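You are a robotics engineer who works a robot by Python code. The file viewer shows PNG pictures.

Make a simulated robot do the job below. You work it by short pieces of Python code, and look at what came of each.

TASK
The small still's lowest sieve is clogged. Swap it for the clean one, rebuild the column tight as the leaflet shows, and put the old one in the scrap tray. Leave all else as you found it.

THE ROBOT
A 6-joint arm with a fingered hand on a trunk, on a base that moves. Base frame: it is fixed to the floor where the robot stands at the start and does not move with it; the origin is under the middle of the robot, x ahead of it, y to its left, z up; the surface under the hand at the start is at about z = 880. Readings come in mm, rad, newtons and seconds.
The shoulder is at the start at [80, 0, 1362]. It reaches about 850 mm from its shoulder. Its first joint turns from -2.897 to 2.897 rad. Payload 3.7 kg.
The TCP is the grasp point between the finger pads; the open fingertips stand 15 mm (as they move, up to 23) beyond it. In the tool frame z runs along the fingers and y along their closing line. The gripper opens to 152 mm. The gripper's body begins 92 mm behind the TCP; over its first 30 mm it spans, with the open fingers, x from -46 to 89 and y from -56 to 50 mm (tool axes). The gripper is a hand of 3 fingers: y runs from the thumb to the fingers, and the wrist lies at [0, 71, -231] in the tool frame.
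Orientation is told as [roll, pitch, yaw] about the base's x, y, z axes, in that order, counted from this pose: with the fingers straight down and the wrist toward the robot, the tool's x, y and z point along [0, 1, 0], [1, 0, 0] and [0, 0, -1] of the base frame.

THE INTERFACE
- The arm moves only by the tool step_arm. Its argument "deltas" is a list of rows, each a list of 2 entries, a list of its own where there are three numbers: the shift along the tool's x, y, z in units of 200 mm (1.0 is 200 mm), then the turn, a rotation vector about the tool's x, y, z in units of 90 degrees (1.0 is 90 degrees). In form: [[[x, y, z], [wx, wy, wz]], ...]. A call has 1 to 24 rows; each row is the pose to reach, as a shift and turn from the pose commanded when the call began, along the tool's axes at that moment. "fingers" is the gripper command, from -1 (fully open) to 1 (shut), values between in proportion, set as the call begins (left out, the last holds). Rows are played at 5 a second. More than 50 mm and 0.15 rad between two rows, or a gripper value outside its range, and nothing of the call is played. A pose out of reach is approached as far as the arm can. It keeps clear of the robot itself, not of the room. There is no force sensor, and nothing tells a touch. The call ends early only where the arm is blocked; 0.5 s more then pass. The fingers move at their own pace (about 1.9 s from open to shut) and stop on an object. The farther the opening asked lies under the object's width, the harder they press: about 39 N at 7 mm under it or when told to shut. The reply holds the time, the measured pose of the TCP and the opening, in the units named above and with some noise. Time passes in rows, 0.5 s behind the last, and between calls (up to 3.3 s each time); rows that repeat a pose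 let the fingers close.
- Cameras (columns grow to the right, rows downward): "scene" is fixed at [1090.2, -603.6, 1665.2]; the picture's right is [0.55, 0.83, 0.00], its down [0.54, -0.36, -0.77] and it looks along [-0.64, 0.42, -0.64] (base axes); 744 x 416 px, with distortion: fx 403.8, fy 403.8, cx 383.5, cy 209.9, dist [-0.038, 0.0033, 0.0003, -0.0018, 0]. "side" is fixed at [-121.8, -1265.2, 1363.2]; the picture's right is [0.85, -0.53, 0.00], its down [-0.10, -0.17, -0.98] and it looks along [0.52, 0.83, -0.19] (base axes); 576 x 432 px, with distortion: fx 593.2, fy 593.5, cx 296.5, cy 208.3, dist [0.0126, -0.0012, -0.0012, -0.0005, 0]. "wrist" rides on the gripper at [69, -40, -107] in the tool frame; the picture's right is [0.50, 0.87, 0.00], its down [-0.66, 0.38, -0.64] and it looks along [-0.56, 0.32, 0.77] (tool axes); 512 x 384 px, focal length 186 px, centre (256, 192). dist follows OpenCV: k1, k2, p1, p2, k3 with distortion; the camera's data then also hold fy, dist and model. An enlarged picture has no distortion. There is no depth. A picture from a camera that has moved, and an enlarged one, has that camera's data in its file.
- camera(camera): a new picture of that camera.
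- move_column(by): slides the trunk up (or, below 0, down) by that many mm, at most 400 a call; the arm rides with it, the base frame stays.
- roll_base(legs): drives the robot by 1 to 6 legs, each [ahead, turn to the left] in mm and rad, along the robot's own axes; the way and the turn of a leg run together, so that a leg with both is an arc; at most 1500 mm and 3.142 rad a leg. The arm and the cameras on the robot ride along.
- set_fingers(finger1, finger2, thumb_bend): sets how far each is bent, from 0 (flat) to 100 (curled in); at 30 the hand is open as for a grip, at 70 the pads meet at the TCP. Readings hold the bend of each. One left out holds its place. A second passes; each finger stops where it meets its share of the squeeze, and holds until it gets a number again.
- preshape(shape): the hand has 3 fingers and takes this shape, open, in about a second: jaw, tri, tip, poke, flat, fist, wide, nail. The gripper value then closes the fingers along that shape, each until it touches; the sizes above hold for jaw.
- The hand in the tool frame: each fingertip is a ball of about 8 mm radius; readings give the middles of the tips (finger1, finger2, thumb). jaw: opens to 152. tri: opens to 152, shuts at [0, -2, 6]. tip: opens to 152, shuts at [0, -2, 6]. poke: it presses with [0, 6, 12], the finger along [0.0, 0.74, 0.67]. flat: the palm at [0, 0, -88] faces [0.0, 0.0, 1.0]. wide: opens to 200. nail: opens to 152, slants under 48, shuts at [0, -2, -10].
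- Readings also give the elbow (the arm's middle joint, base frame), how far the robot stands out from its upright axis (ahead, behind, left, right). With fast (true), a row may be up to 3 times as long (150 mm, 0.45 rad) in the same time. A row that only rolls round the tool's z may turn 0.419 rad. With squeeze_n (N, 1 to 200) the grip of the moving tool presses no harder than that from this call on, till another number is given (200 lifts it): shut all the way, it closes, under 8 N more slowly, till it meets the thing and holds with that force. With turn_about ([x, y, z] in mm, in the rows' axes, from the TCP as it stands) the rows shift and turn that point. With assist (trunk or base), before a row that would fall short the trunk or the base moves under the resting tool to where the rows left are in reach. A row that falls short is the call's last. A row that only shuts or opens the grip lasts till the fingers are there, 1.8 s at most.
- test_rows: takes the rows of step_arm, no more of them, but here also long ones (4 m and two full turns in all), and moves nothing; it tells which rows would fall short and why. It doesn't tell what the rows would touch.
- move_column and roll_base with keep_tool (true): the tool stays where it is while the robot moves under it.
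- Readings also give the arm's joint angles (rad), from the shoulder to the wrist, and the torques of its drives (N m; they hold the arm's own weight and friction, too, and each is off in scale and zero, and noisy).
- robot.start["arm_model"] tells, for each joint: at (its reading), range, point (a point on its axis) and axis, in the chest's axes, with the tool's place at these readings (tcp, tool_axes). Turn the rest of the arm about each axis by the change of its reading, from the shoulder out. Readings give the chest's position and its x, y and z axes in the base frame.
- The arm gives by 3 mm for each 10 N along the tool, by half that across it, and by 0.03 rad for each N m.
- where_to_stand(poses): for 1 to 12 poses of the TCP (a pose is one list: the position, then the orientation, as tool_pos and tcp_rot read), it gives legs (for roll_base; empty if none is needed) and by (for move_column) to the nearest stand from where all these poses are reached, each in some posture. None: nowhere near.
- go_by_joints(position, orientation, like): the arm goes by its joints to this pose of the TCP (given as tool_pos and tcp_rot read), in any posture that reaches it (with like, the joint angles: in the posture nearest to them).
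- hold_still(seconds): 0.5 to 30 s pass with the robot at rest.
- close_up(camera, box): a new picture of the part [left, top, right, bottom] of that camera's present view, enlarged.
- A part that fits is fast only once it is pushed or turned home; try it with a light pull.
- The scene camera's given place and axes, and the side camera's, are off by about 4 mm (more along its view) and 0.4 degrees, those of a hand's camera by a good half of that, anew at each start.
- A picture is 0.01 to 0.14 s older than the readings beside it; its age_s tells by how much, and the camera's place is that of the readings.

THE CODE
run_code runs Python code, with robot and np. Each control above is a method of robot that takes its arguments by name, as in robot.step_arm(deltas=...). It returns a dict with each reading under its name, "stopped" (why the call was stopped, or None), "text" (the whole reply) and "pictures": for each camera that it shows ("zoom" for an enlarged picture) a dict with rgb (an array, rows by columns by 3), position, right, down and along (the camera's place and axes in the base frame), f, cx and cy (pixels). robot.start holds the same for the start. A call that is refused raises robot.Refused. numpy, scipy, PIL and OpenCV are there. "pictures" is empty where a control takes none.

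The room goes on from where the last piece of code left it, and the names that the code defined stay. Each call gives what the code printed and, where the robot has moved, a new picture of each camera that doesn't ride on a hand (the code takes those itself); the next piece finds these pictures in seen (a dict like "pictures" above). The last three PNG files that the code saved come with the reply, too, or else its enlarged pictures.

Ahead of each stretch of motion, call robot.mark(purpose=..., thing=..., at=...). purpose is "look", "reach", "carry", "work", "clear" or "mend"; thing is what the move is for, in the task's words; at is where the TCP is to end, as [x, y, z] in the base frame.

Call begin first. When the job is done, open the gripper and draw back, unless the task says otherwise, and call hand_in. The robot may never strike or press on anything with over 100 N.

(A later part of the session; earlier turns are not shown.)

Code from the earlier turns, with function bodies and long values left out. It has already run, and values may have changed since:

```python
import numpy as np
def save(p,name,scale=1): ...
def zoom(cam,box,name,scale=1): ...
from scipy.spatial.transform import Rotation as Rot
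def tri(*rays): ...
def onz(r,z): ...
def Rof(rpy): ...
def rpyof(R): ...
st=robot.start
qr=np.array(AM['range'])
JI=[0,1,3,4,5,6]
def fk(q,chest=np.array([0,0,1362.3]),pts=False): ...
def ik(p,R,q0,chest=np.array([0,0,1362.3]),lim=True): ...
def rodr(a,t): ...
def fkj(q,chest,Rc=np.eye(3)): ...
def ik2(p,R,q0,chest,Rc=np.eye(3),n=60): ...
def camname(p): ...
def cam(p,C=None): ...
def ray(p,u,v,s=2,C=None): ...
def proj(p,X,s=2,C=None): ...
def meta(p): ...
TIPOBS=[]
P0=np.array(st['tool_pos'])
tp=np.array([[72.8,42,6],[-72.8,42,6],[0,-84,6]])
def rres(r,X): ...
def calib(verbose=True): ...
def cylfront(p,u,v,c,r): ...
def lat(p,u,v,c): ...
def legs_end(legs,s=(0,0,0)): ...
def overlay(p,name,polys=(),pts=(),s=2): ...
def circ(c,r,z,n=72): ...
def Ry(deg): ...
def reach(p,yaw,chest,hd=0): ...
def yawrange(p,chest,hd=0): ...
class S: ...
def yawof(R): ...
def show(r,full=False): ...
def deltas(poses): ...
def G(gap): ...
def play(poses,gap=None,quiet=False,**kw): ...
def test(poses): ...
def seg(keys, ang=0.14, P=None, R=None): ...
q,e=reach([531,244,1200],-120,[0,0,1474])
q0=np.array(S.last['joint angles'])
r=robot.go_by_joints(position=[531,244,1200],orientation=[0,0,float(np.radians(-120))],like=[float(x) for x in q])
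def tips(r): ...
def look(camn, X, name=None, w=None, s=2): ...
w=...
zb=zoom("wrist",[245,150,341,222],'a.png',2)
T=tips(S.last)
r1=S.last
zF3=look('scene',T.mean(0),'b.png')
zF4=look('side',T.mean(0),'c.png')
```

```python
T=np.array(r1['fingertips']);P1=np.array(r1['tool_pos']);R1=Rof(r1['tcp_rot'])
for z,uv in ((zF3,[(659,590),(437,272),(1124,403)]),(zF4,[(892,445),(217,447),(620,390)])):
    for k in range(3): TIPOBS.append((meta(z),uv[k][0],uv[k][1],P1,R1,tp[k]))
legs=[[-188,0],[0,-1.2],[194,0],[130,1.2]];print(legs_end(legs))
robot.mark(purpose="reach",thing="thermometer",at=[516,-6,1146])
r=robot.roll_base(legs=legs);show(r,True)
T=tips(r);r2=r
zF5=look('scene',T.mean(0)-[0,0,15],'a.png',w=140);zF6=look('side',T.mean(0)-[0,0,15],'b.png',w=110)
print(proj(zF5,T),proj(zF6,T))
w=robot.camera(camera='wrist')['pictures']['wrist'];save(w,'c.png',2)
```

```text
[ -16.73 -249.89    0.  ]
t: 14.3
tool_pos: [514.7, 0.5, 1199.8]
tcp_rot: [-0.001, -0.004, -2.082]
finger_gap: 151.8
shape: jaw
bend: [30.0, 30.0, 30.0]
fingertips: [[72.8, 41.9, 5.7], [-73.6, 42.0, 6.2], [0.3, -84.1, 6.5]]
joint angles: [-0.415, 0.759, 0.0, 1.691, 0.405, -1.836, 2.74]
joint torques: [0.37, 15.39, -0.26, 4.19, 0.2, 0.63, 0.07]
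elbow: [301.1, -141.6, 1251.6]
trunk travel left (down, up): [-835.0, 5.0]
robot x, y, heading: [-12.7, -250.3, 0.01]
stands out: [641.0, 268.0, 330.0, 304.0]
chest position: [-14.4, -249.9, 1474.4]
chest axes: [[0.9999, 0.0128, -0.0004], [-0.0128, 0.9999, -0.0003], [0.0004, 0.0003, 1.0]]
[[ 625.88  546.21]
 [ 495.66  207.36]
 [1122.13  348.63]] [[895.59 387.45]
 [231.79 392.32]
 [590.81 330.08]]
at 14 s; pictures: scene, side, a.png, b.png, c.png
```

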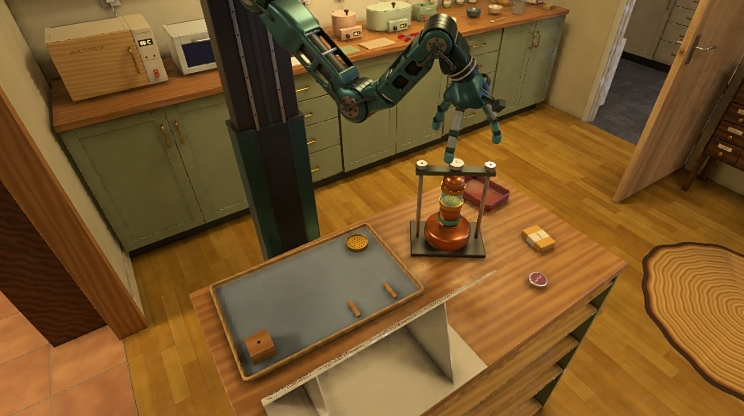

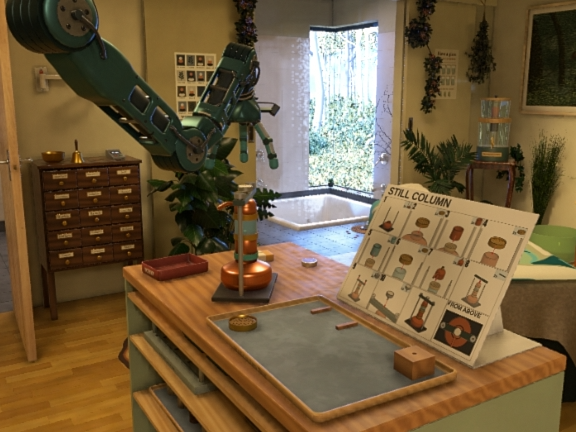

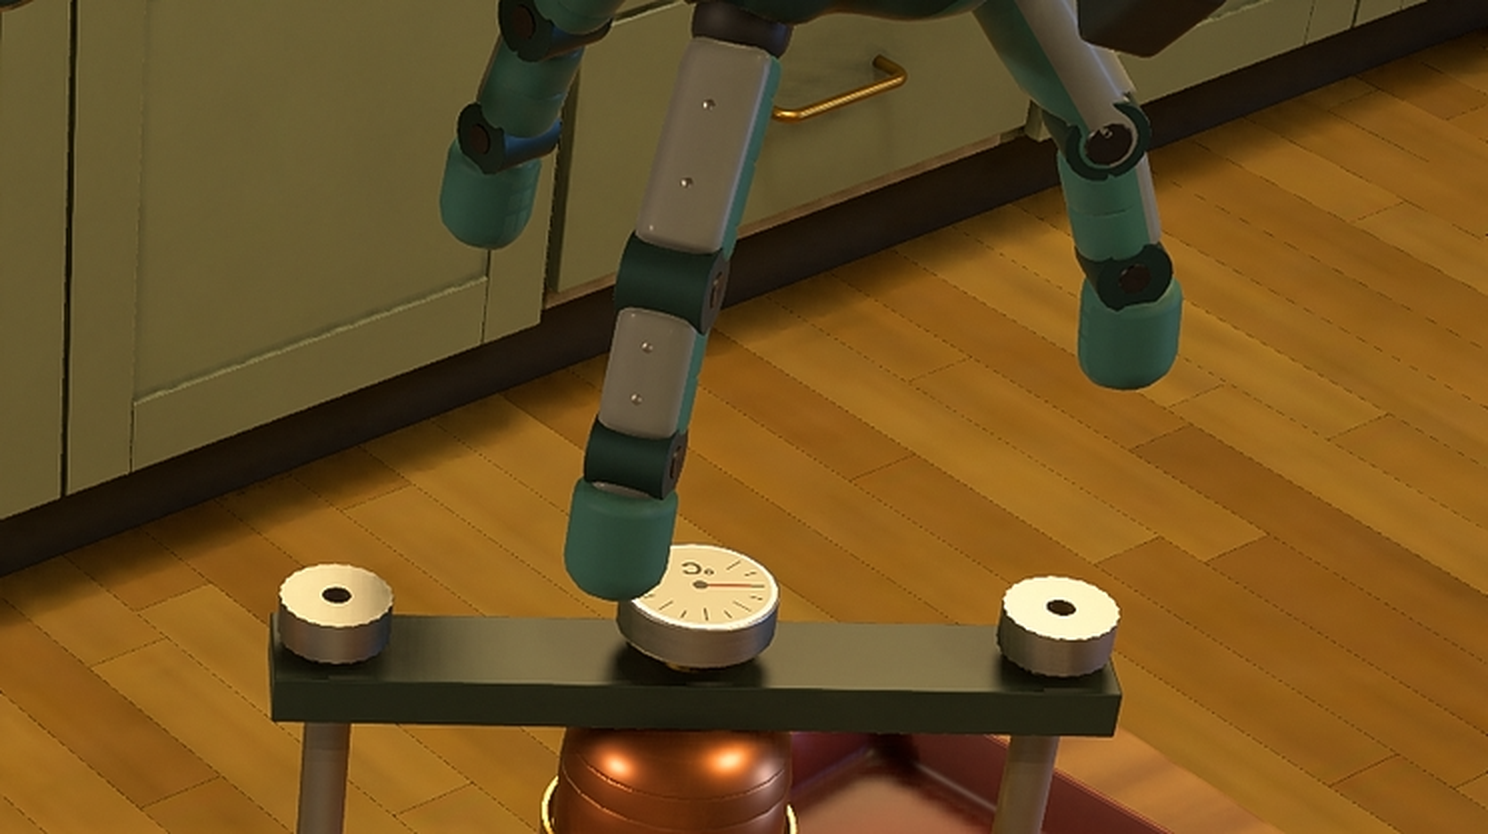

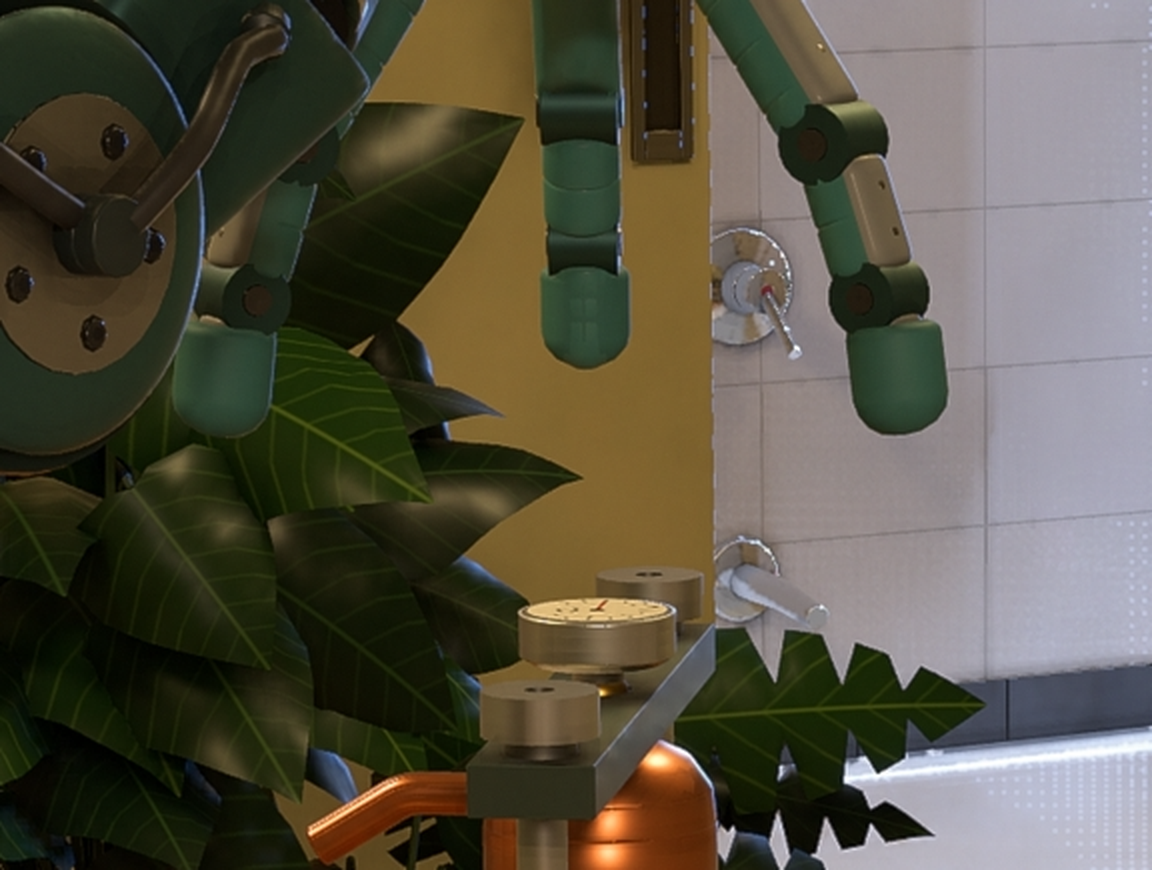

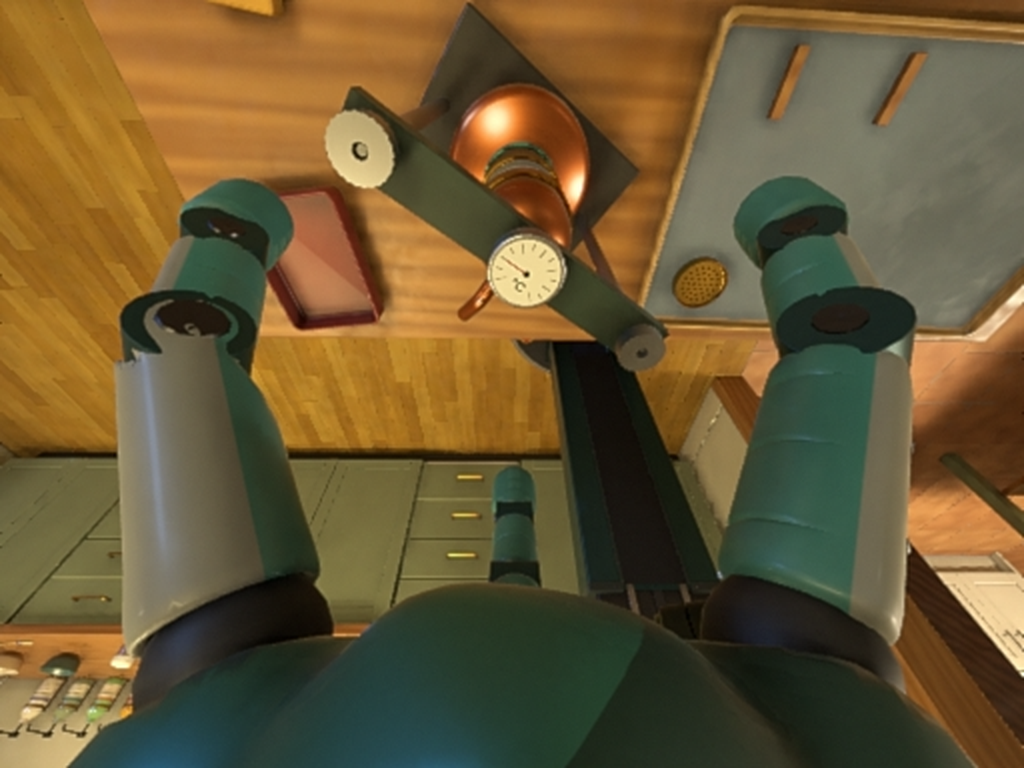

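```python
P2=np.array(r2['tool_pos']);R2=Rof(r2['tcp_rot'])
for z,uv in ((zF5,[(617,548),(488,203),(1128,341)]),(zF6,[(899,386),(222,390),(586,325)])):
    for k in range(3):
        for rep in range(2): TIPOBS.append((meta(z),uv[k][0],uv[k][1],P2,R2,tp[k]))
XS=calib(False);print({k:XS[k] for k in ('nutA','nutB','thermo','hole','sieve','y1')})
wz0=zoom("wrist",[155,40,340,195],'c.png',2)
# commanded pose rides with the base
cx=np.array(r2['chest axes']);hd=np.arctan2(cx[0,1],cx[0,0])
S.R=Ry(-120+np.degrees(hd));S.P=np.array([514.7,0.8,1200.1]);print(np.degrees(hd))
C0=(XS['nutA'][:2]+XS['nutB'][:2]+XS['thermo'][:2])/3
rows=seg([([*C0,1176],-120,5),([*C0,1156],-120,10),([*C0,1146],-120,5)])
r=play(rows,gap=52)
T=tips(r);print(T)
a=look('scene',[*C0,1135],'a.png');b=look('side',[*C0,1135],'b.png');print(proj(a,T),proj(b,T))
w=robot.camera(camera='wrist')['pictures']['wrist'];save(w,'c.png',2)
```

```text
{'nutA': array([ 469.27,  -72.59, 1134.82]), 'nutB': array([ 564.63,   60.48, 1134.68]), 'thermo': array([ 517.05,   -6.04, 1139.22]), 'hole': array([ 561.31, -558.68,  917.81]), 'sieve': array([ 397.35, -223.3 ,  893.17]), 'y1': array([ 472.42,  -92.23, 1120.68])}
0.7334192629676027
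t 16.7 pos [ 514.3   -7.  1146.7] err [-2.68 -0.95  0.7 ] rot err deg [-0.15  0.09  0.37] yaw -119.6 gap 51.5 stop None
   tips [[28.7, 17.3, 5.3], [-29.5, 17.2, 5.7], [0.0, -33.9, 6.0]] q [-0.401, 0.658, 0.0, 1.655, 0.396, -1.712, 2.681] tau [1.61, 14.32, -0.87, 4.65, 0.08, 0.66, 0.15] chest [-14.8, -250.1, 1474.9]
[[ 530.68  -36.24 1141.45]
 [ 480.15   -7.38 1141.05]
 [ 531.05   22.45 1140.6 ]]
[[673.47 471.45]
 [617.43 314.28]
 [896.99 384.59]] [[705.92 418.2 ]
 [409.94 421.2 ]
 [572.69 382.98]]
at 17 s; pictures: scene, side, a.png, b.png, c.png
```

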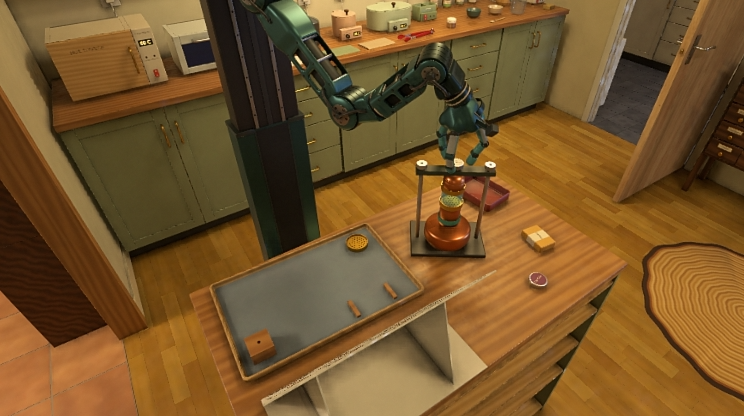

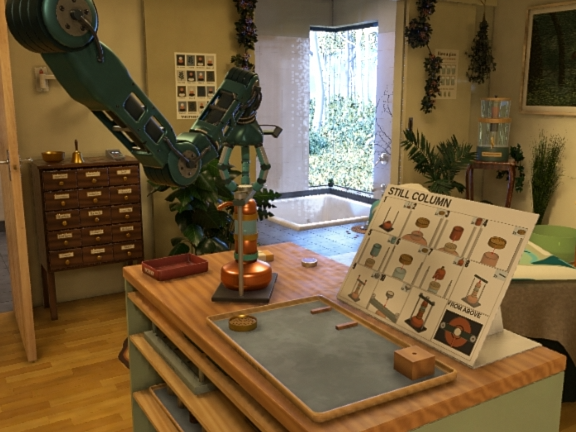

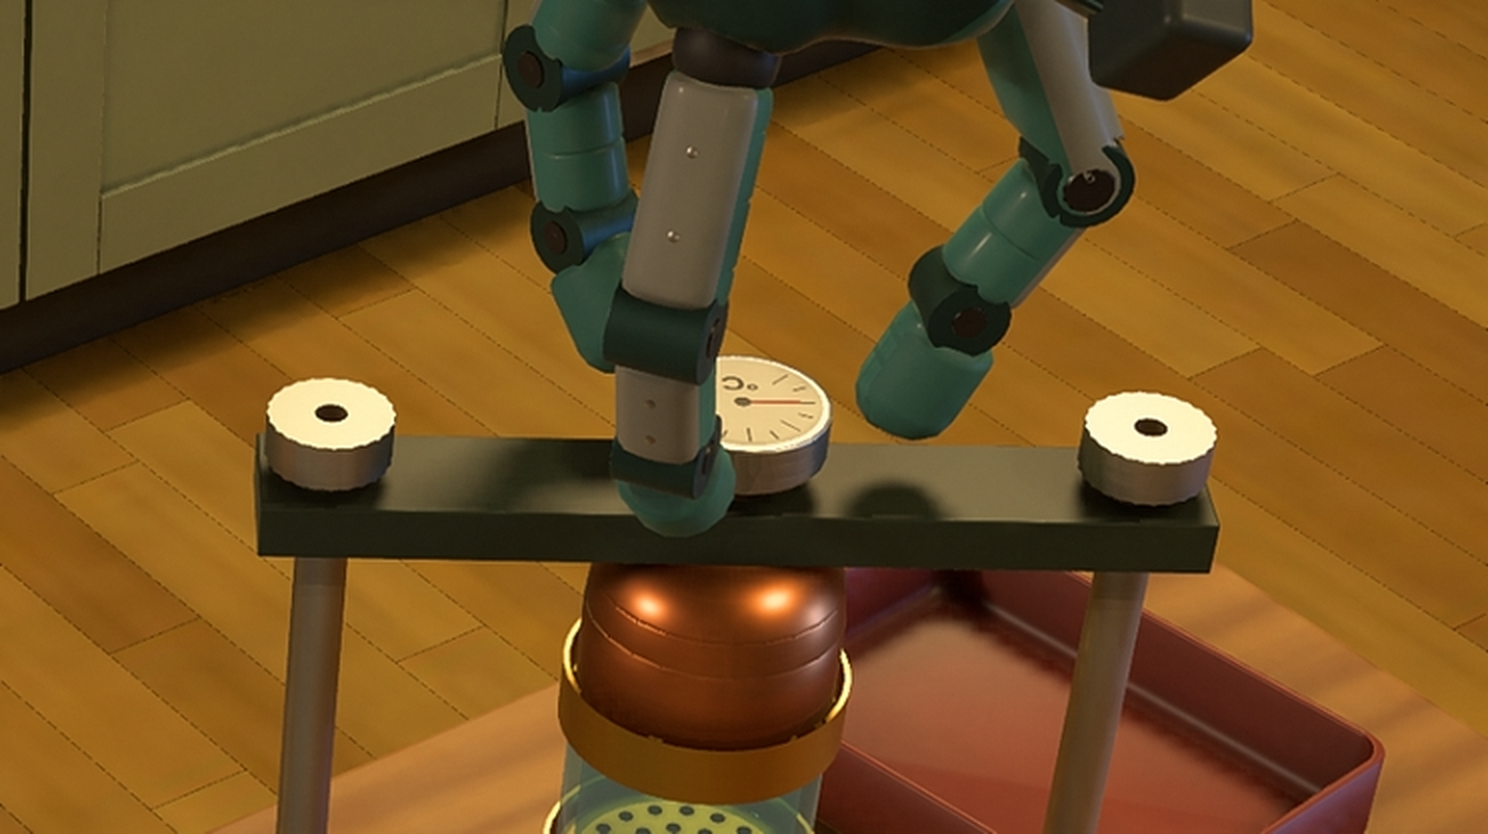

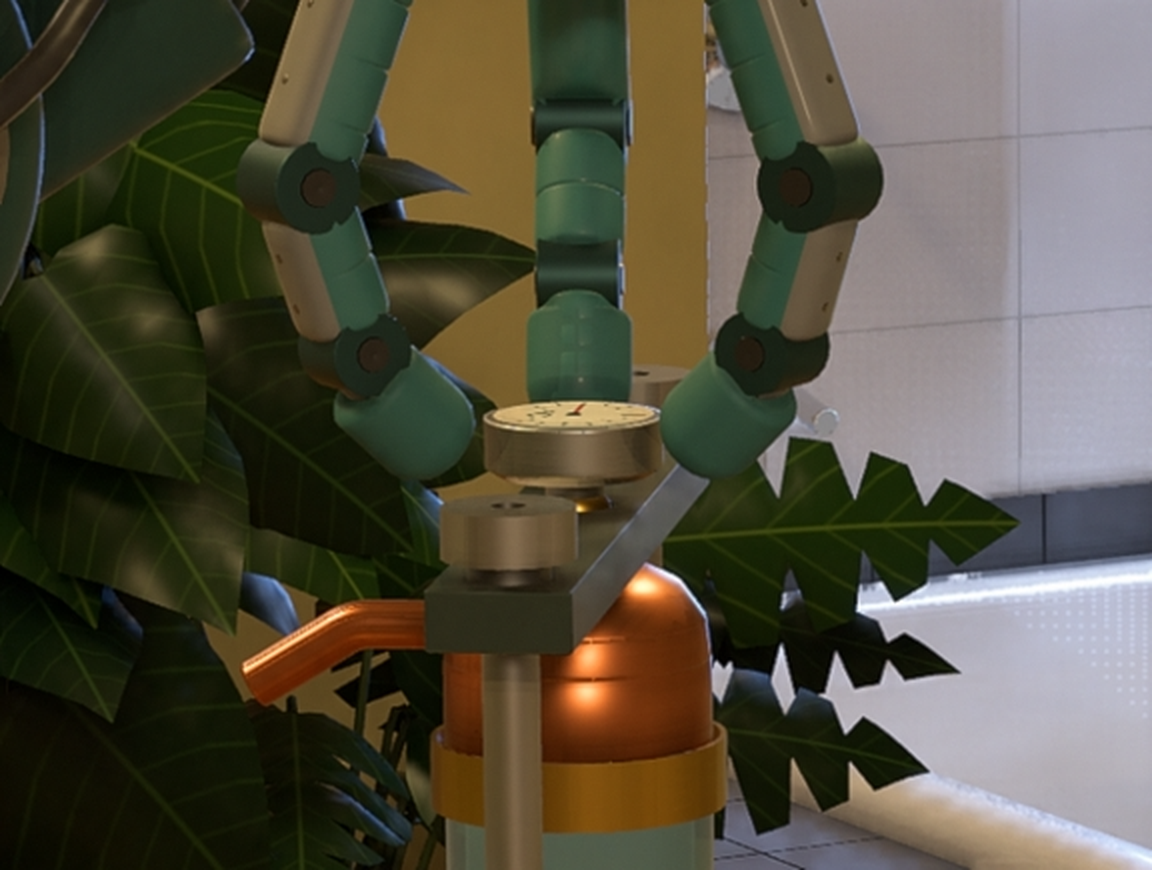

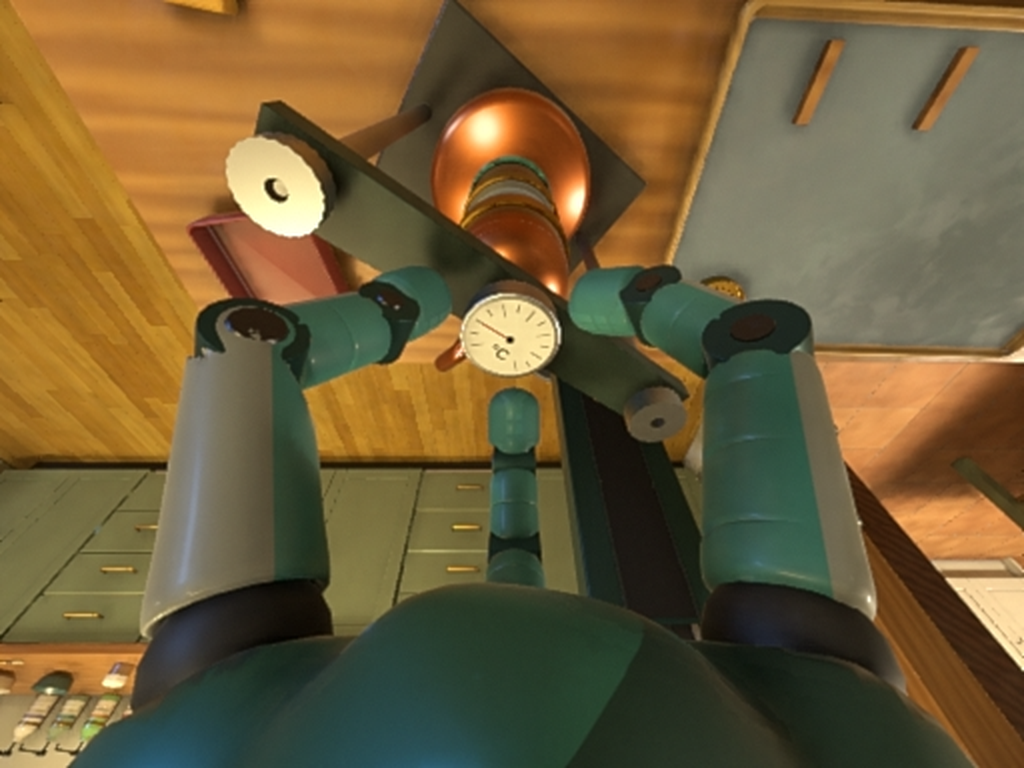

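```python
r=play(seg([([*C0,1139.5],-120,4)]))
r=play([(S.P,S.R)],gap=0,squeeze_n=18)
T=tips(r);print(T)
a=look('scene',[*C0,1135],'a.png');b=look('side',[*C0,1135],'b.png');print(proj(a,T),proj(b,T))
def wz(name='c.png',box=(196,120,316,210),s=2): return zoom('wrist',list(box),name,s)
w_th=wz()
```

```text
t 17.4 pos [ 513.9   -7.3 1139.1] err [-3.08 -1.25 -0.4 ] rot err deg [-0.19  0.24  0.37] yaw -119.6 gap 52.4 stop None
   tips [[30.0, 16.3, 5.7], [-30.8, 16.4, 5.5], [0.0, -33.9, 6.0]] q [-0.4, 0.646, 0.0, 1.651, 0.396, -1.698, 2.674] tau [0.25, 14.9, 0.15, 5.42, 0.07, 0.57, 0.16] chest [-14.5, -249.9, 1474.9]
t 18.9 pos [ 513.7   -7.1 1139.1] err [-3.28 -1.05 -0.4 ] rot err deg [-0.25  0.14  0.37] yaw -119.6 gap 35.2 stop None
   tips [[19.8, 11.9, 4.6], [-19.5, 11.3, 5.1], [0.3, -25.6, 5.4]] q [-0.4, 0.644, 0.0, 1.651, 0.396, -1.698, 2.674] tau [1.24, 15.15, -0.25, 4.69, 0.14, 0.74, 0.08] chest [-14.7, -249.6, 1474.9]
[[ 525.01  -27.25 1134.56]
 [ 491.15   -7.3  1134.06]
 [ 526.61   14.98 1133.57]]
[[685.48 473.04]
 [649.62 367.42]
 [849.56 415.37]] [[659.67 448.73]
 [460.88 451.5 ]
 [570.28 423.78]]
at 19 s; pictures: scene, side, a.png, b.png, c.png
```

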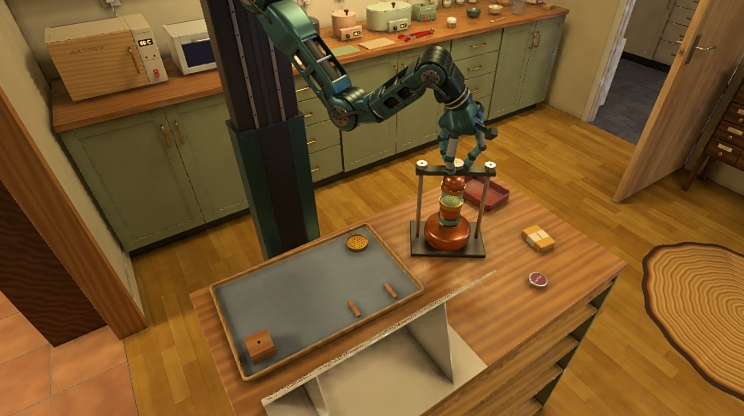

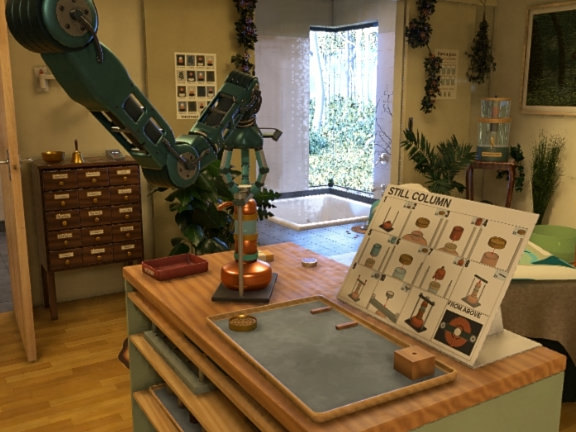

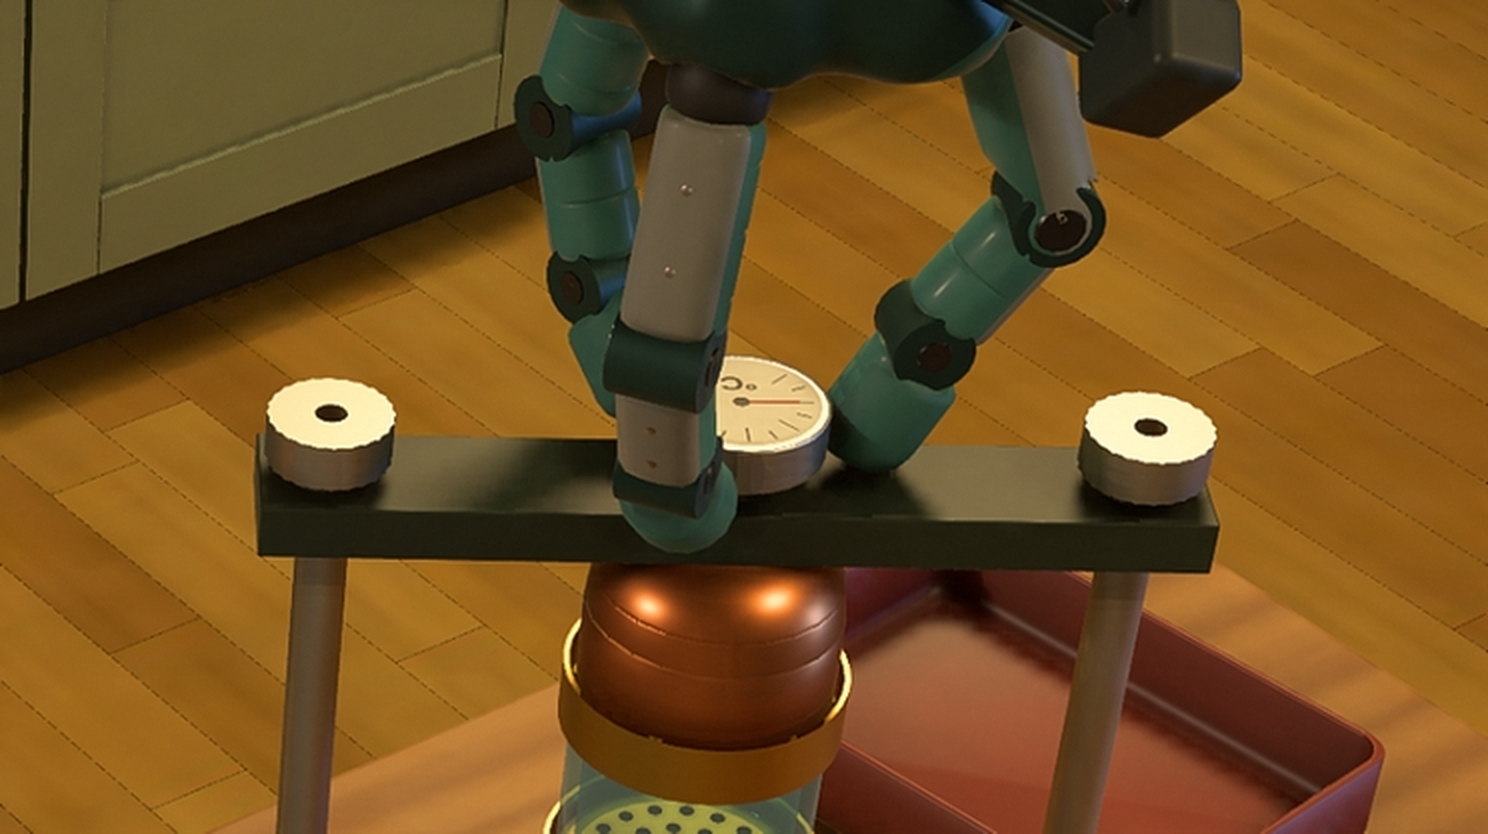

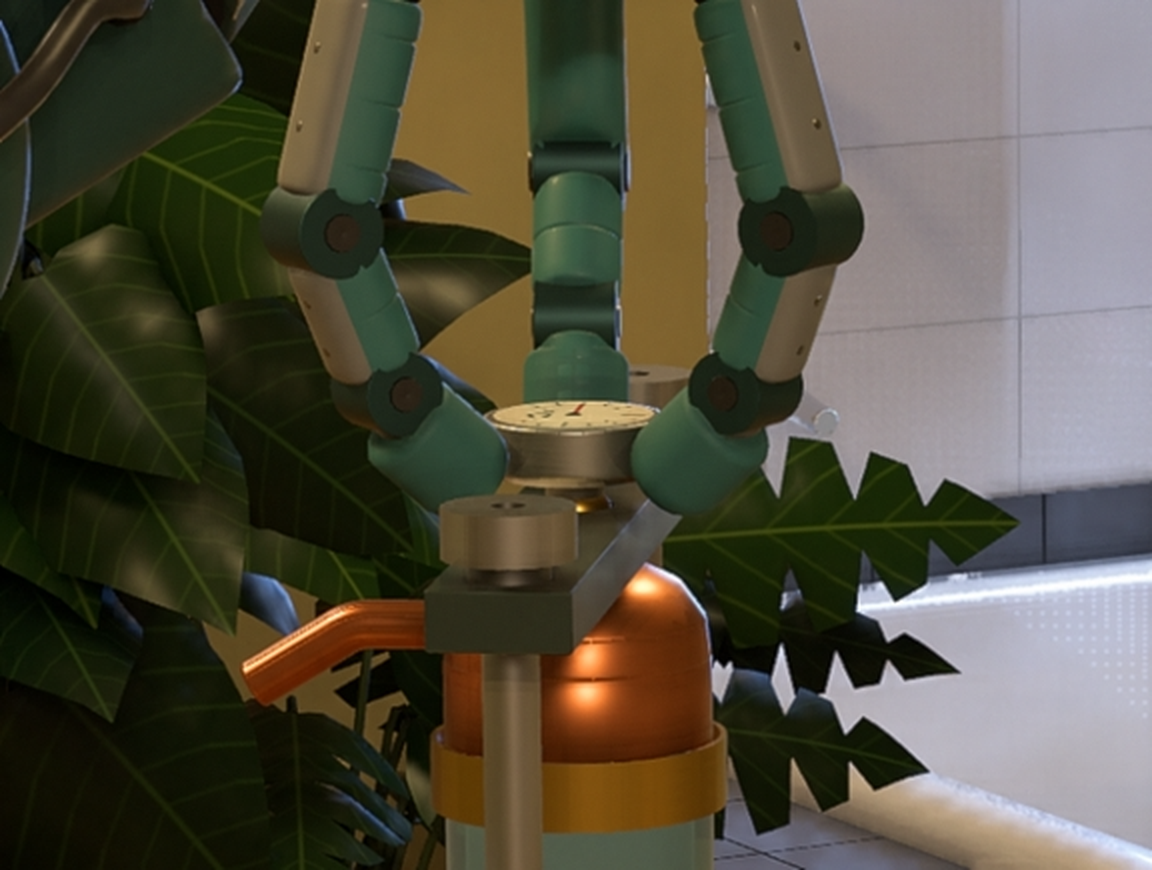

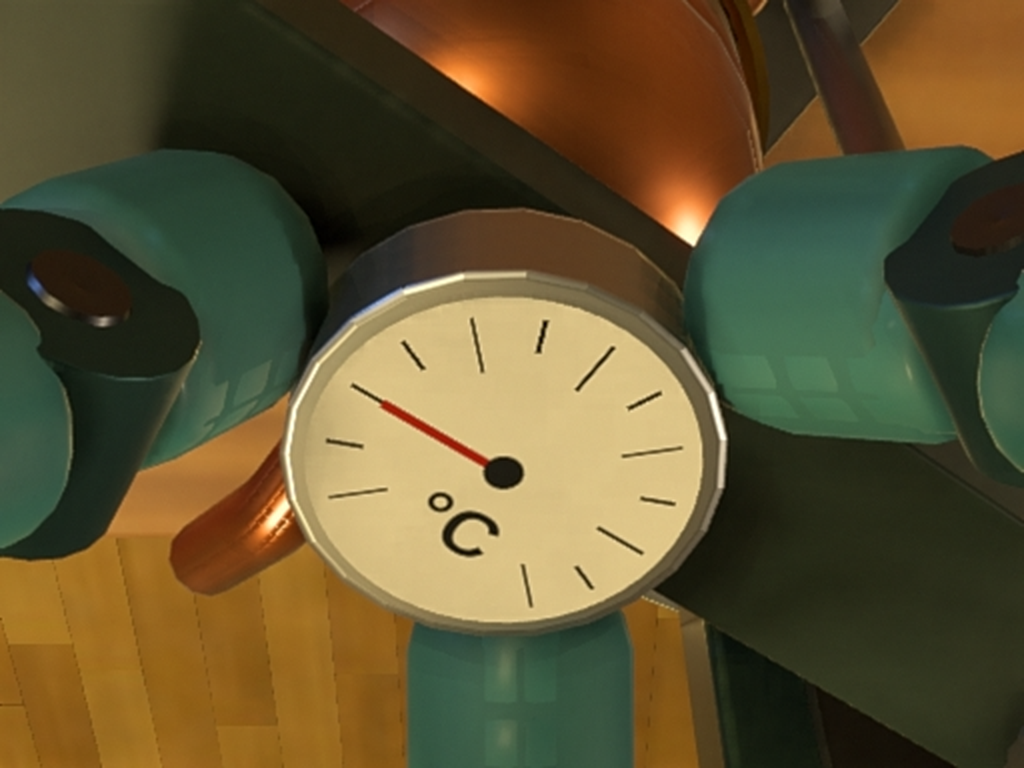

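```python
def fkr(r):
    p,R,_,_=fkj(np.array(r['joint angles']),r['chest position'],np.array(r['chest axes']).T);return p,np.degrees(rpyof(R))
for rr in [st,r1,r2]+[l[2] for l in S.log]:
    print(rr['tool_pos'],np.degrees(rr['tcp_rot']),*fkr(rr),rr['robot x, y, heading'])
CAMP=np.array([69,-40,-107.])
def wristcam(r):
    P=np.array(r['tool_pos']);R=Rof(r['tcp_rot'])
    return dict(position=P+R@CP,right=R@CM[:,0],down=R@CM[:,1],along=R@CM[:,2],f=186.3,cx=256,cy=192)
R_=Rof(S.last['tcp_rot']);P_=np.array(S.last['tool_pos'])
CP=R_.T@(np.array(w_th['position'])-P_);CM=R_.T@np.array([w_th['right'],w_th['down'],w_th['along']]).T
print(CP,CM)
for rr,uv in ((r2,[(360,151),(526,273),(645,351),(700,283)]),(S.log[0][2],[(277,188),(510,339),(657,422)])):
    wc=wristcam(rr)
    print([onz(ray(wc,u,v),XS[k][2])-XS[k] for (u,v),k in zip(uv,('nutB','thermo','nutA','sieve'))])
print(onz(ray(w_th,503,472),XS['thermo'][2])-XS['thermo'])
save(wz0,'a.png',2)
```

```text
[525.5, 286.3, 987.4] [ 0.11 -0.23  0.  ] [523.4  286.19 987.68] [ 0.05 -0.08 -0.01] [-5.1, 1.1, 0.001]
[531.2, 243.2, 1199.6] [   0.17    0.06 -119.92] [ 532.1   243.38 1199.48] [   0.15    0.01 -120.04] [-5.1, 1.1, 0.001]
[514.7, 0.5, 1199.8] [  -0.06   -0.23 -119.29] [ 512.77    0.69 1199.27] [  -0.06   -0.16 -119.16] [-12.7, -250.3, 0.01]
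[514.3, -7.0, 1146.7] [   0.     -0.17 -119.63] [ 514.61   -6.36 1146.77] [   0.02   -0.19 -119.65] [-12.7, -250.3, 0.01]
[513.9, -7.3, 1139.1] [  -0.11   -0.29 -119.63] [ 514.36   -6.87 1140.32] [  -0.     -0.22 -119.63] [-12.7, -250.3, 0.01]
[513.7, -7.1, 1139.1] [   0.     -0.29 -119.63] [ 513.58   -6.9  1139.31] [  -0.06   -0.32 -119.63] [-12.8, -250.3, 0.01]
[  68.45  -39.33 -106.1 ] [[ 0.5  -0.66 -0.56]
 [ 0.87  0.38  0.32]
 [ 0.   -0.64  0.76]]
[array([3.73, 0.08, 0.  ]), array([ 3.8 , -0.19,  0.  ]), array([ 4.59, -2.12,  0.  ]), array([ 5.14, -0.73,  0.  ])]
[array([2.31, 0.06, 0.  ]), array([ 1.67, -0.31,  0.  ]), array([ 1.99, -0.59,  0.  ])]
[ 1.3  -0.38  0.  ]
at 19 s; pictures: a.png
```

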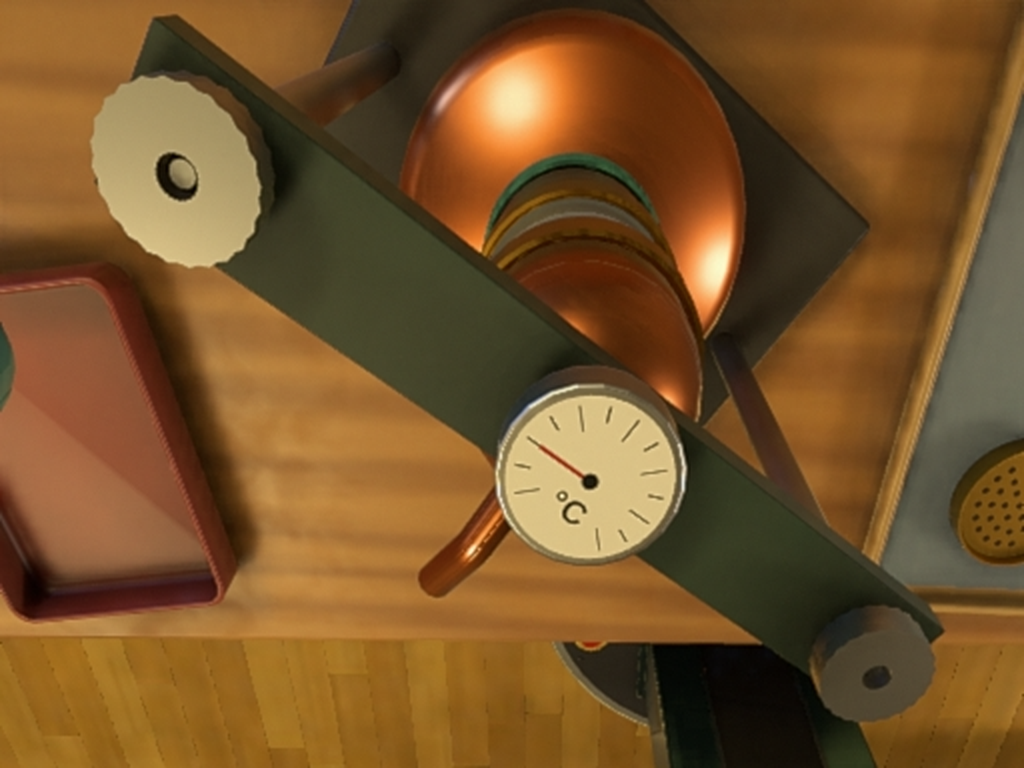

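```python
def est(r):
    p,R,_,_=fkj(np.array(r['joint angles']),r['chest position'],np.array(r['chest axes']).T)
    R2=Rof(r['tcp_rot']);u,_,vt=np.linalg.svd(R+R2)
    return (p+np.array(r['tool_pos']))/2,u@vt
new=[]
for ob in TIPOBS:
    P=ob[3]
    if P is P0: P=est(st)[0]
    elif P is P1: P=est(r1)[0]
    elif P is P2: P=np.array([512.9,0.6,1199.5])
    new.append((*ob[:3],P,*ob[4:]))
TIPOBS[:]=new
XS=calib(False);print({k:XS[k] for k in ('nutA','nutB','thermo','hole','sieve','y1','k3b')})
S.P=np.array([514.1,-7.0,1139.4]);S.R=Ry(-119.63)
def show(r,full=False):
    S.last=r
    if full: print(r['text']);return
    P,R=est(r);t=np.array(r['fingertips']);rr=np.hypot(t[:,0],t[:,1])
    print('t',r['t'],'pos',P,'err',P-S.P,'rot err',np.degrees(Rot.from_matrix(R@S.R.T).as_rotvec()),'yaw',round(yawof(R),1),'gap',r['finger_gap'],'r',rr,'tz',t[:,2],'stop',r['stopped'])
    print('   q',r['joint angles'],'tau',r['joint torques'],'chest z',r['chest position'][2])
robot.mark(purpose="carry",thing="thermometer",at=[559,-558,932])
p=S.P.copy()
r=play(seg([(p+[0.5,0.4,8],None,4),(p+[0.8,0.6,48],None,10)]))
a=look('scene',[*C0,1150],'a.png');b=look('side',[*C0,1150],'b.png');w_th2=wz()
```

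```text
{'nutA': array([ 467.65,  -72.35, 1134.78]), 'nutB': array([ 563.4 ,   60.44, 1134.59]), 'thermo': array([ 515.63,   -5.93, 1139.16]), 'hole': array([ 557.88, -558.65,  917.34]), 'sieve': array([ 394.89, -222.8 ,  893.19]), 'y1': array([ 470.72,  -92.  , 1120.63]), 'k3b': array([ 581.33, -584.3 ,  883.75])}
t 21.0 pos [ 515.35   -5.11 1187.29] err [ 0.45  1.29 -0.11] rot err [-0.16  0.06  0.01] yaw -119.6 gap 34.4 r [21.42 20.44 24.9 ] tz [4.4 4.8 5.3] stop None
   q [-0.403, 0.737, 0.0, 1.684, 0.403, -1.81, 2.724] tau [0.84, 15.08, 0.03, 4.67, 0.23, 0.52, 0.16] chest z 1473.5
at 21 s; pictures: scene, side, a.png, b.png, c.png
```

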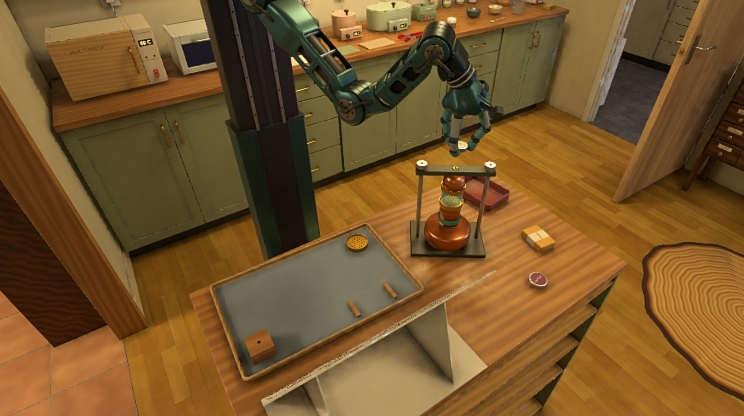

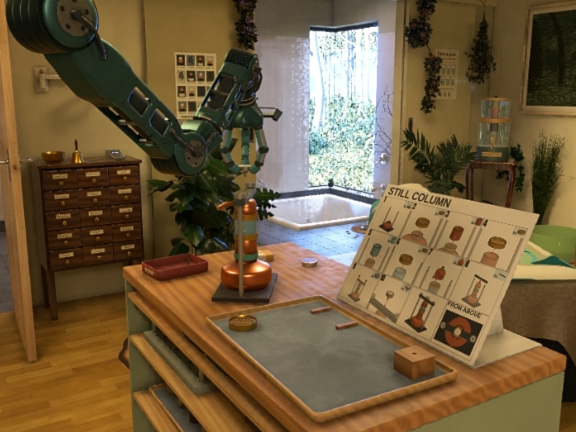

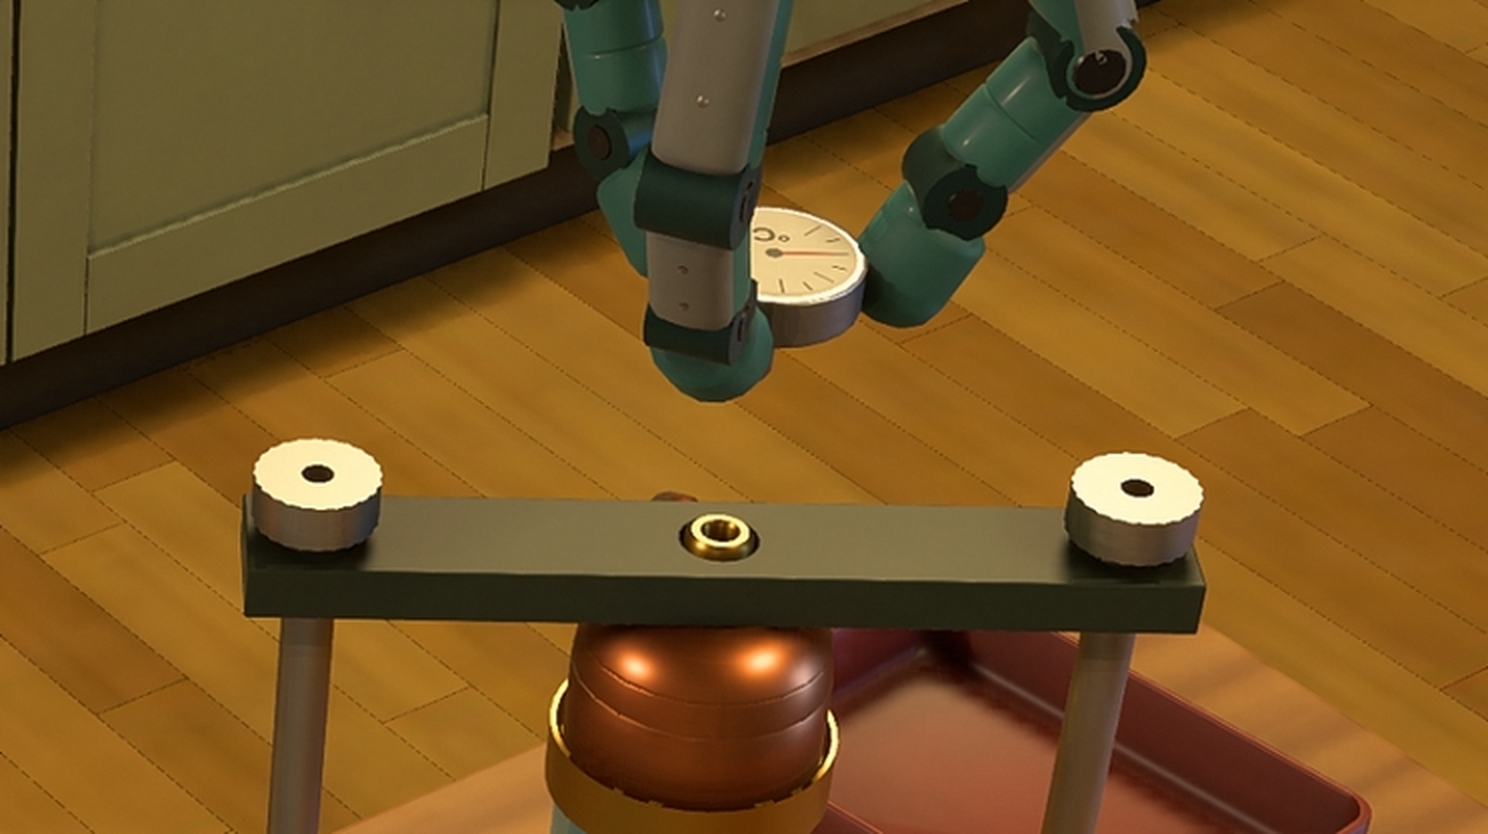

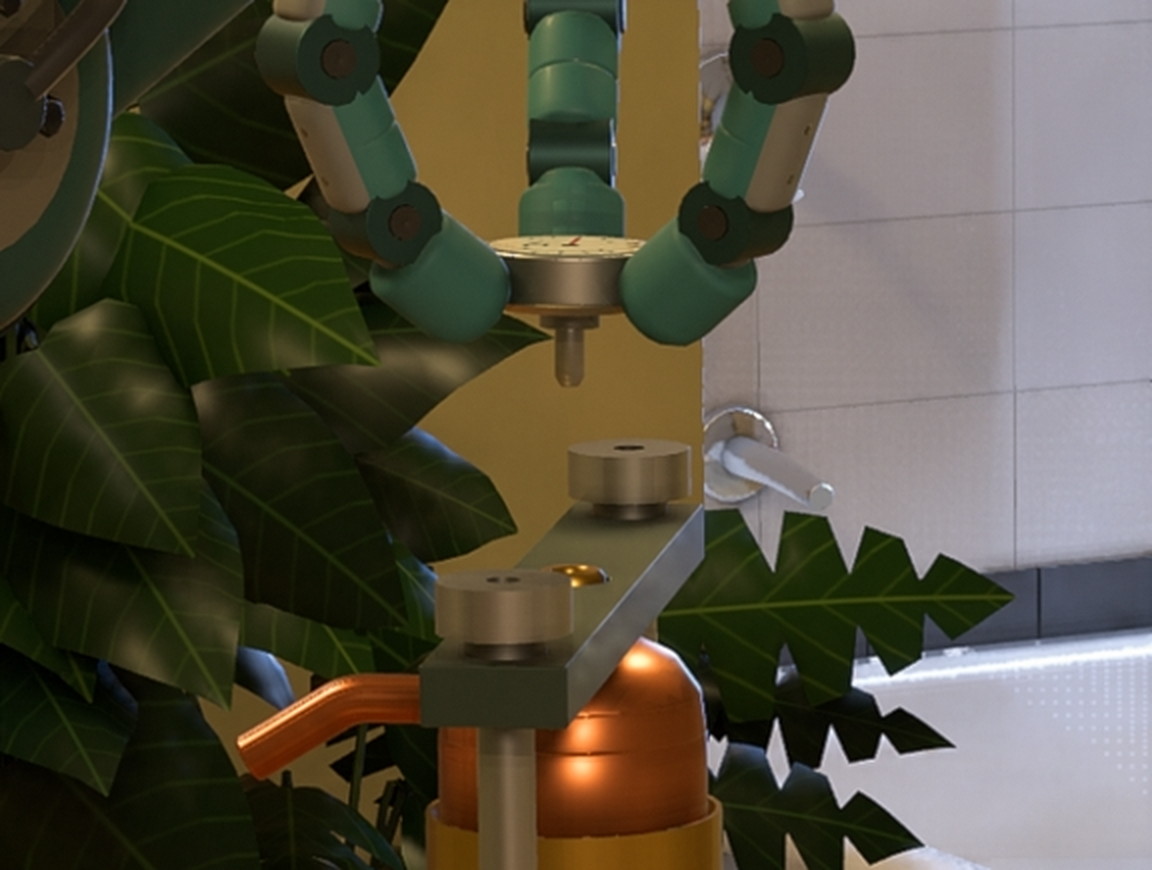

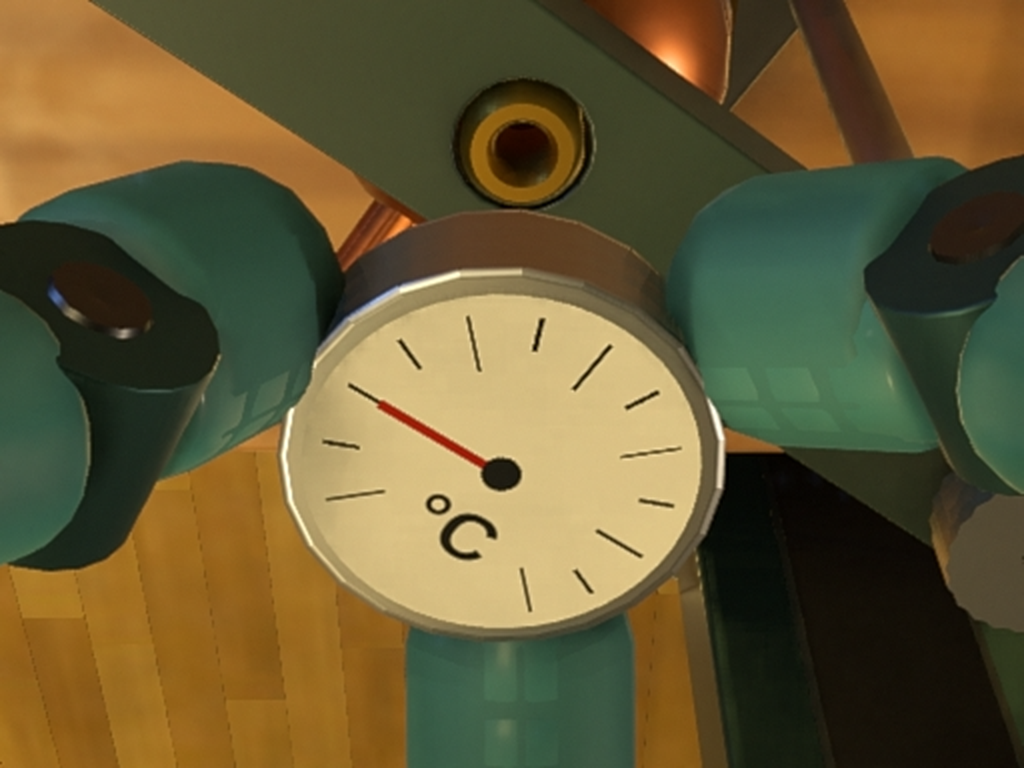

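```python
def flow(keys,v=45,acc=16,ang=0.135,rad=35,v0=None,v1=None):
    # keys: (P,yaw); rounded corners, eased speed; v, acc in mm per row
    pts=[np.r_[S.P,np.radians(S.yaw())*v/ang]]+[np.r_[np.array(P,float),np.radians(y)*v/ang] for P,y in keys]
    pts=np.array(pts);D=[pts[0]]
    nrm=lambda d:max(np.linalg.norm(d[:3]),abs(d[3]))
    for i in range(1,len(pts)):
        if i<len(pts)-1:
            a,b,c=pts[i-1],pts[i],pts[i+1];la,lc=np.linalg.norm((b-a)[:3]),np.linalg.norm((c-b)[:3])
            ra=min(rad,la*(0.5 if i>1 else 0.6));rc=min(rad,lc*(0.5 if i<len(pts)-2 else 0.6))
            p0=b+(a-b)*ra/max(la,1e-9);p2=b+(c-b)*rc/max(lc,1e-9)
            for t in np.linspace(0,1,12): D.append((1-t)**2*p0+2*t*(1-t)*b+t*t*p2)
        else: D.append(pts[i])
    D=np.array(D);s=np.r_[0,np.cumsum([nrm(d) for d in np.diff(D,axis=0)])];L=s[-1]
    v0=v0 or acc*0.6;v1=v1 or acc*0.4
    for n in range(1,200):
        i=np.arange(n);sp=np.minimum(np.minimum(v0+acc*i,v1+acc*(n-1-i)),v)
        if sp.sum()>=L: break
    ss=np.cumsum(sp)*L/sp.sum()
    Q=np.array([np.interp(ss,s,D[:,k]) for k in range(4)]).T
    return [(q[:3],Ry(np.degrees(q[3]*ang/v))) for q in Q]
def _yaw():
    y=yawof(S.R);return y-360 if y>60 else y
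S.yaw=_yaw
def check(rows,h=None):
    r=S.last;ch=np.array(r['chest position'],float);Rc=np.array(r['chest axes']).T
    if h: ch[2]=h
    q=np.array(r['joint angles']);worst=9;bad=[]
    for i,(P,R) in enumerate(rows):
        q,e=ik2(P,R,q,ch,Rc);m=np.minimum(q-qr[:,0],qr[:,1]-q)[JI];m[2]=q[3]-0.3
        worst=min(worst,m.min())
        if e>0.3: bad.append(i+1)
    print('rows',len(rows),'bad',bad,'margin',round(worst,3),'q end',q)
    return not bad
def inhand(X,r=None):
    P,R=est(r or S.last);return R.T@(X-P)
X,_=tri(ray(a,775,253),ray(b,570,244));print(X,_,inhand(X))
print('boss',tri(ray(a,719,530),ray(b,575,571)),'stem tip',lat(b,569,386,X[:2]),lat(b,569,327,X[:2]))
off=inhand(X);off[2]=0
H=XS['hole'];yb=-165
tgt=np.r_[H[:2],1030]-Ry(yb)@off
rows=flow([([528,-170,1187],-132),(tgt+[0,20,25],yb+2),(tgt,yb)],rad=90)
if check(rows):
    r=play(rows)
    r=robot.move_column(by=-78);S.P=S.P+[0,0,-78];show(r)
    a=look('scene',H+[0,0,15],'a.png');b=look('side',H+[0,0,15],'b.png');w=wz()
```

```text
[ 517.99   -3.29 1187.69] [0.18, 0.18] [ 1.39 -2.89 -0.41]
boss (array([ 515.99,   -6.39, 1122.83]), [0.41, 0.41]) stem tip (-0.75, 1159.3) (-0.56, 1171.2)
rows 16 bad [] margin 0.089 q end [ 0.67  0.8   0.    0.9   0.56 -1.28  2.17]
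t 24.7 pos [ 552.47 -557.87 1031.81] err [-2.26  0.19  1.81] rot err [-0.07 -0.05 -0.19] yaw -165.2 gap 34.2 r [21.42 20.44 26.  ] tz [4.4 4.8 4.6] stop None
   q [0.675, 0.789, 0.0, 0.929, 0.562, -1.293, 2.182] tau [0.7, 15.8, -0.87, 5.57, 0.26, 0.5, 0.03] chest z 1473.5
t 26.2 pos [ 552.78 -559.08  955.04] err [-1.95 -1.03  3.04] rot err [-0.07 -0.07 -0.17] yaw -165.2 gap 34.2 r [21.42 20.44 26.  ] tz [4.4 4.8 4.6] stop None
   q [0.677, 0.791, 0.0, 0.927, 0.562, -1.295, 2.18] tau [0.92, 16.86, -0.2, 5.79, 0.39, 0.56, -0.04] chest z 1396.8
at 26 s; pictures: scene, side, a.png, b.png, c.png
```

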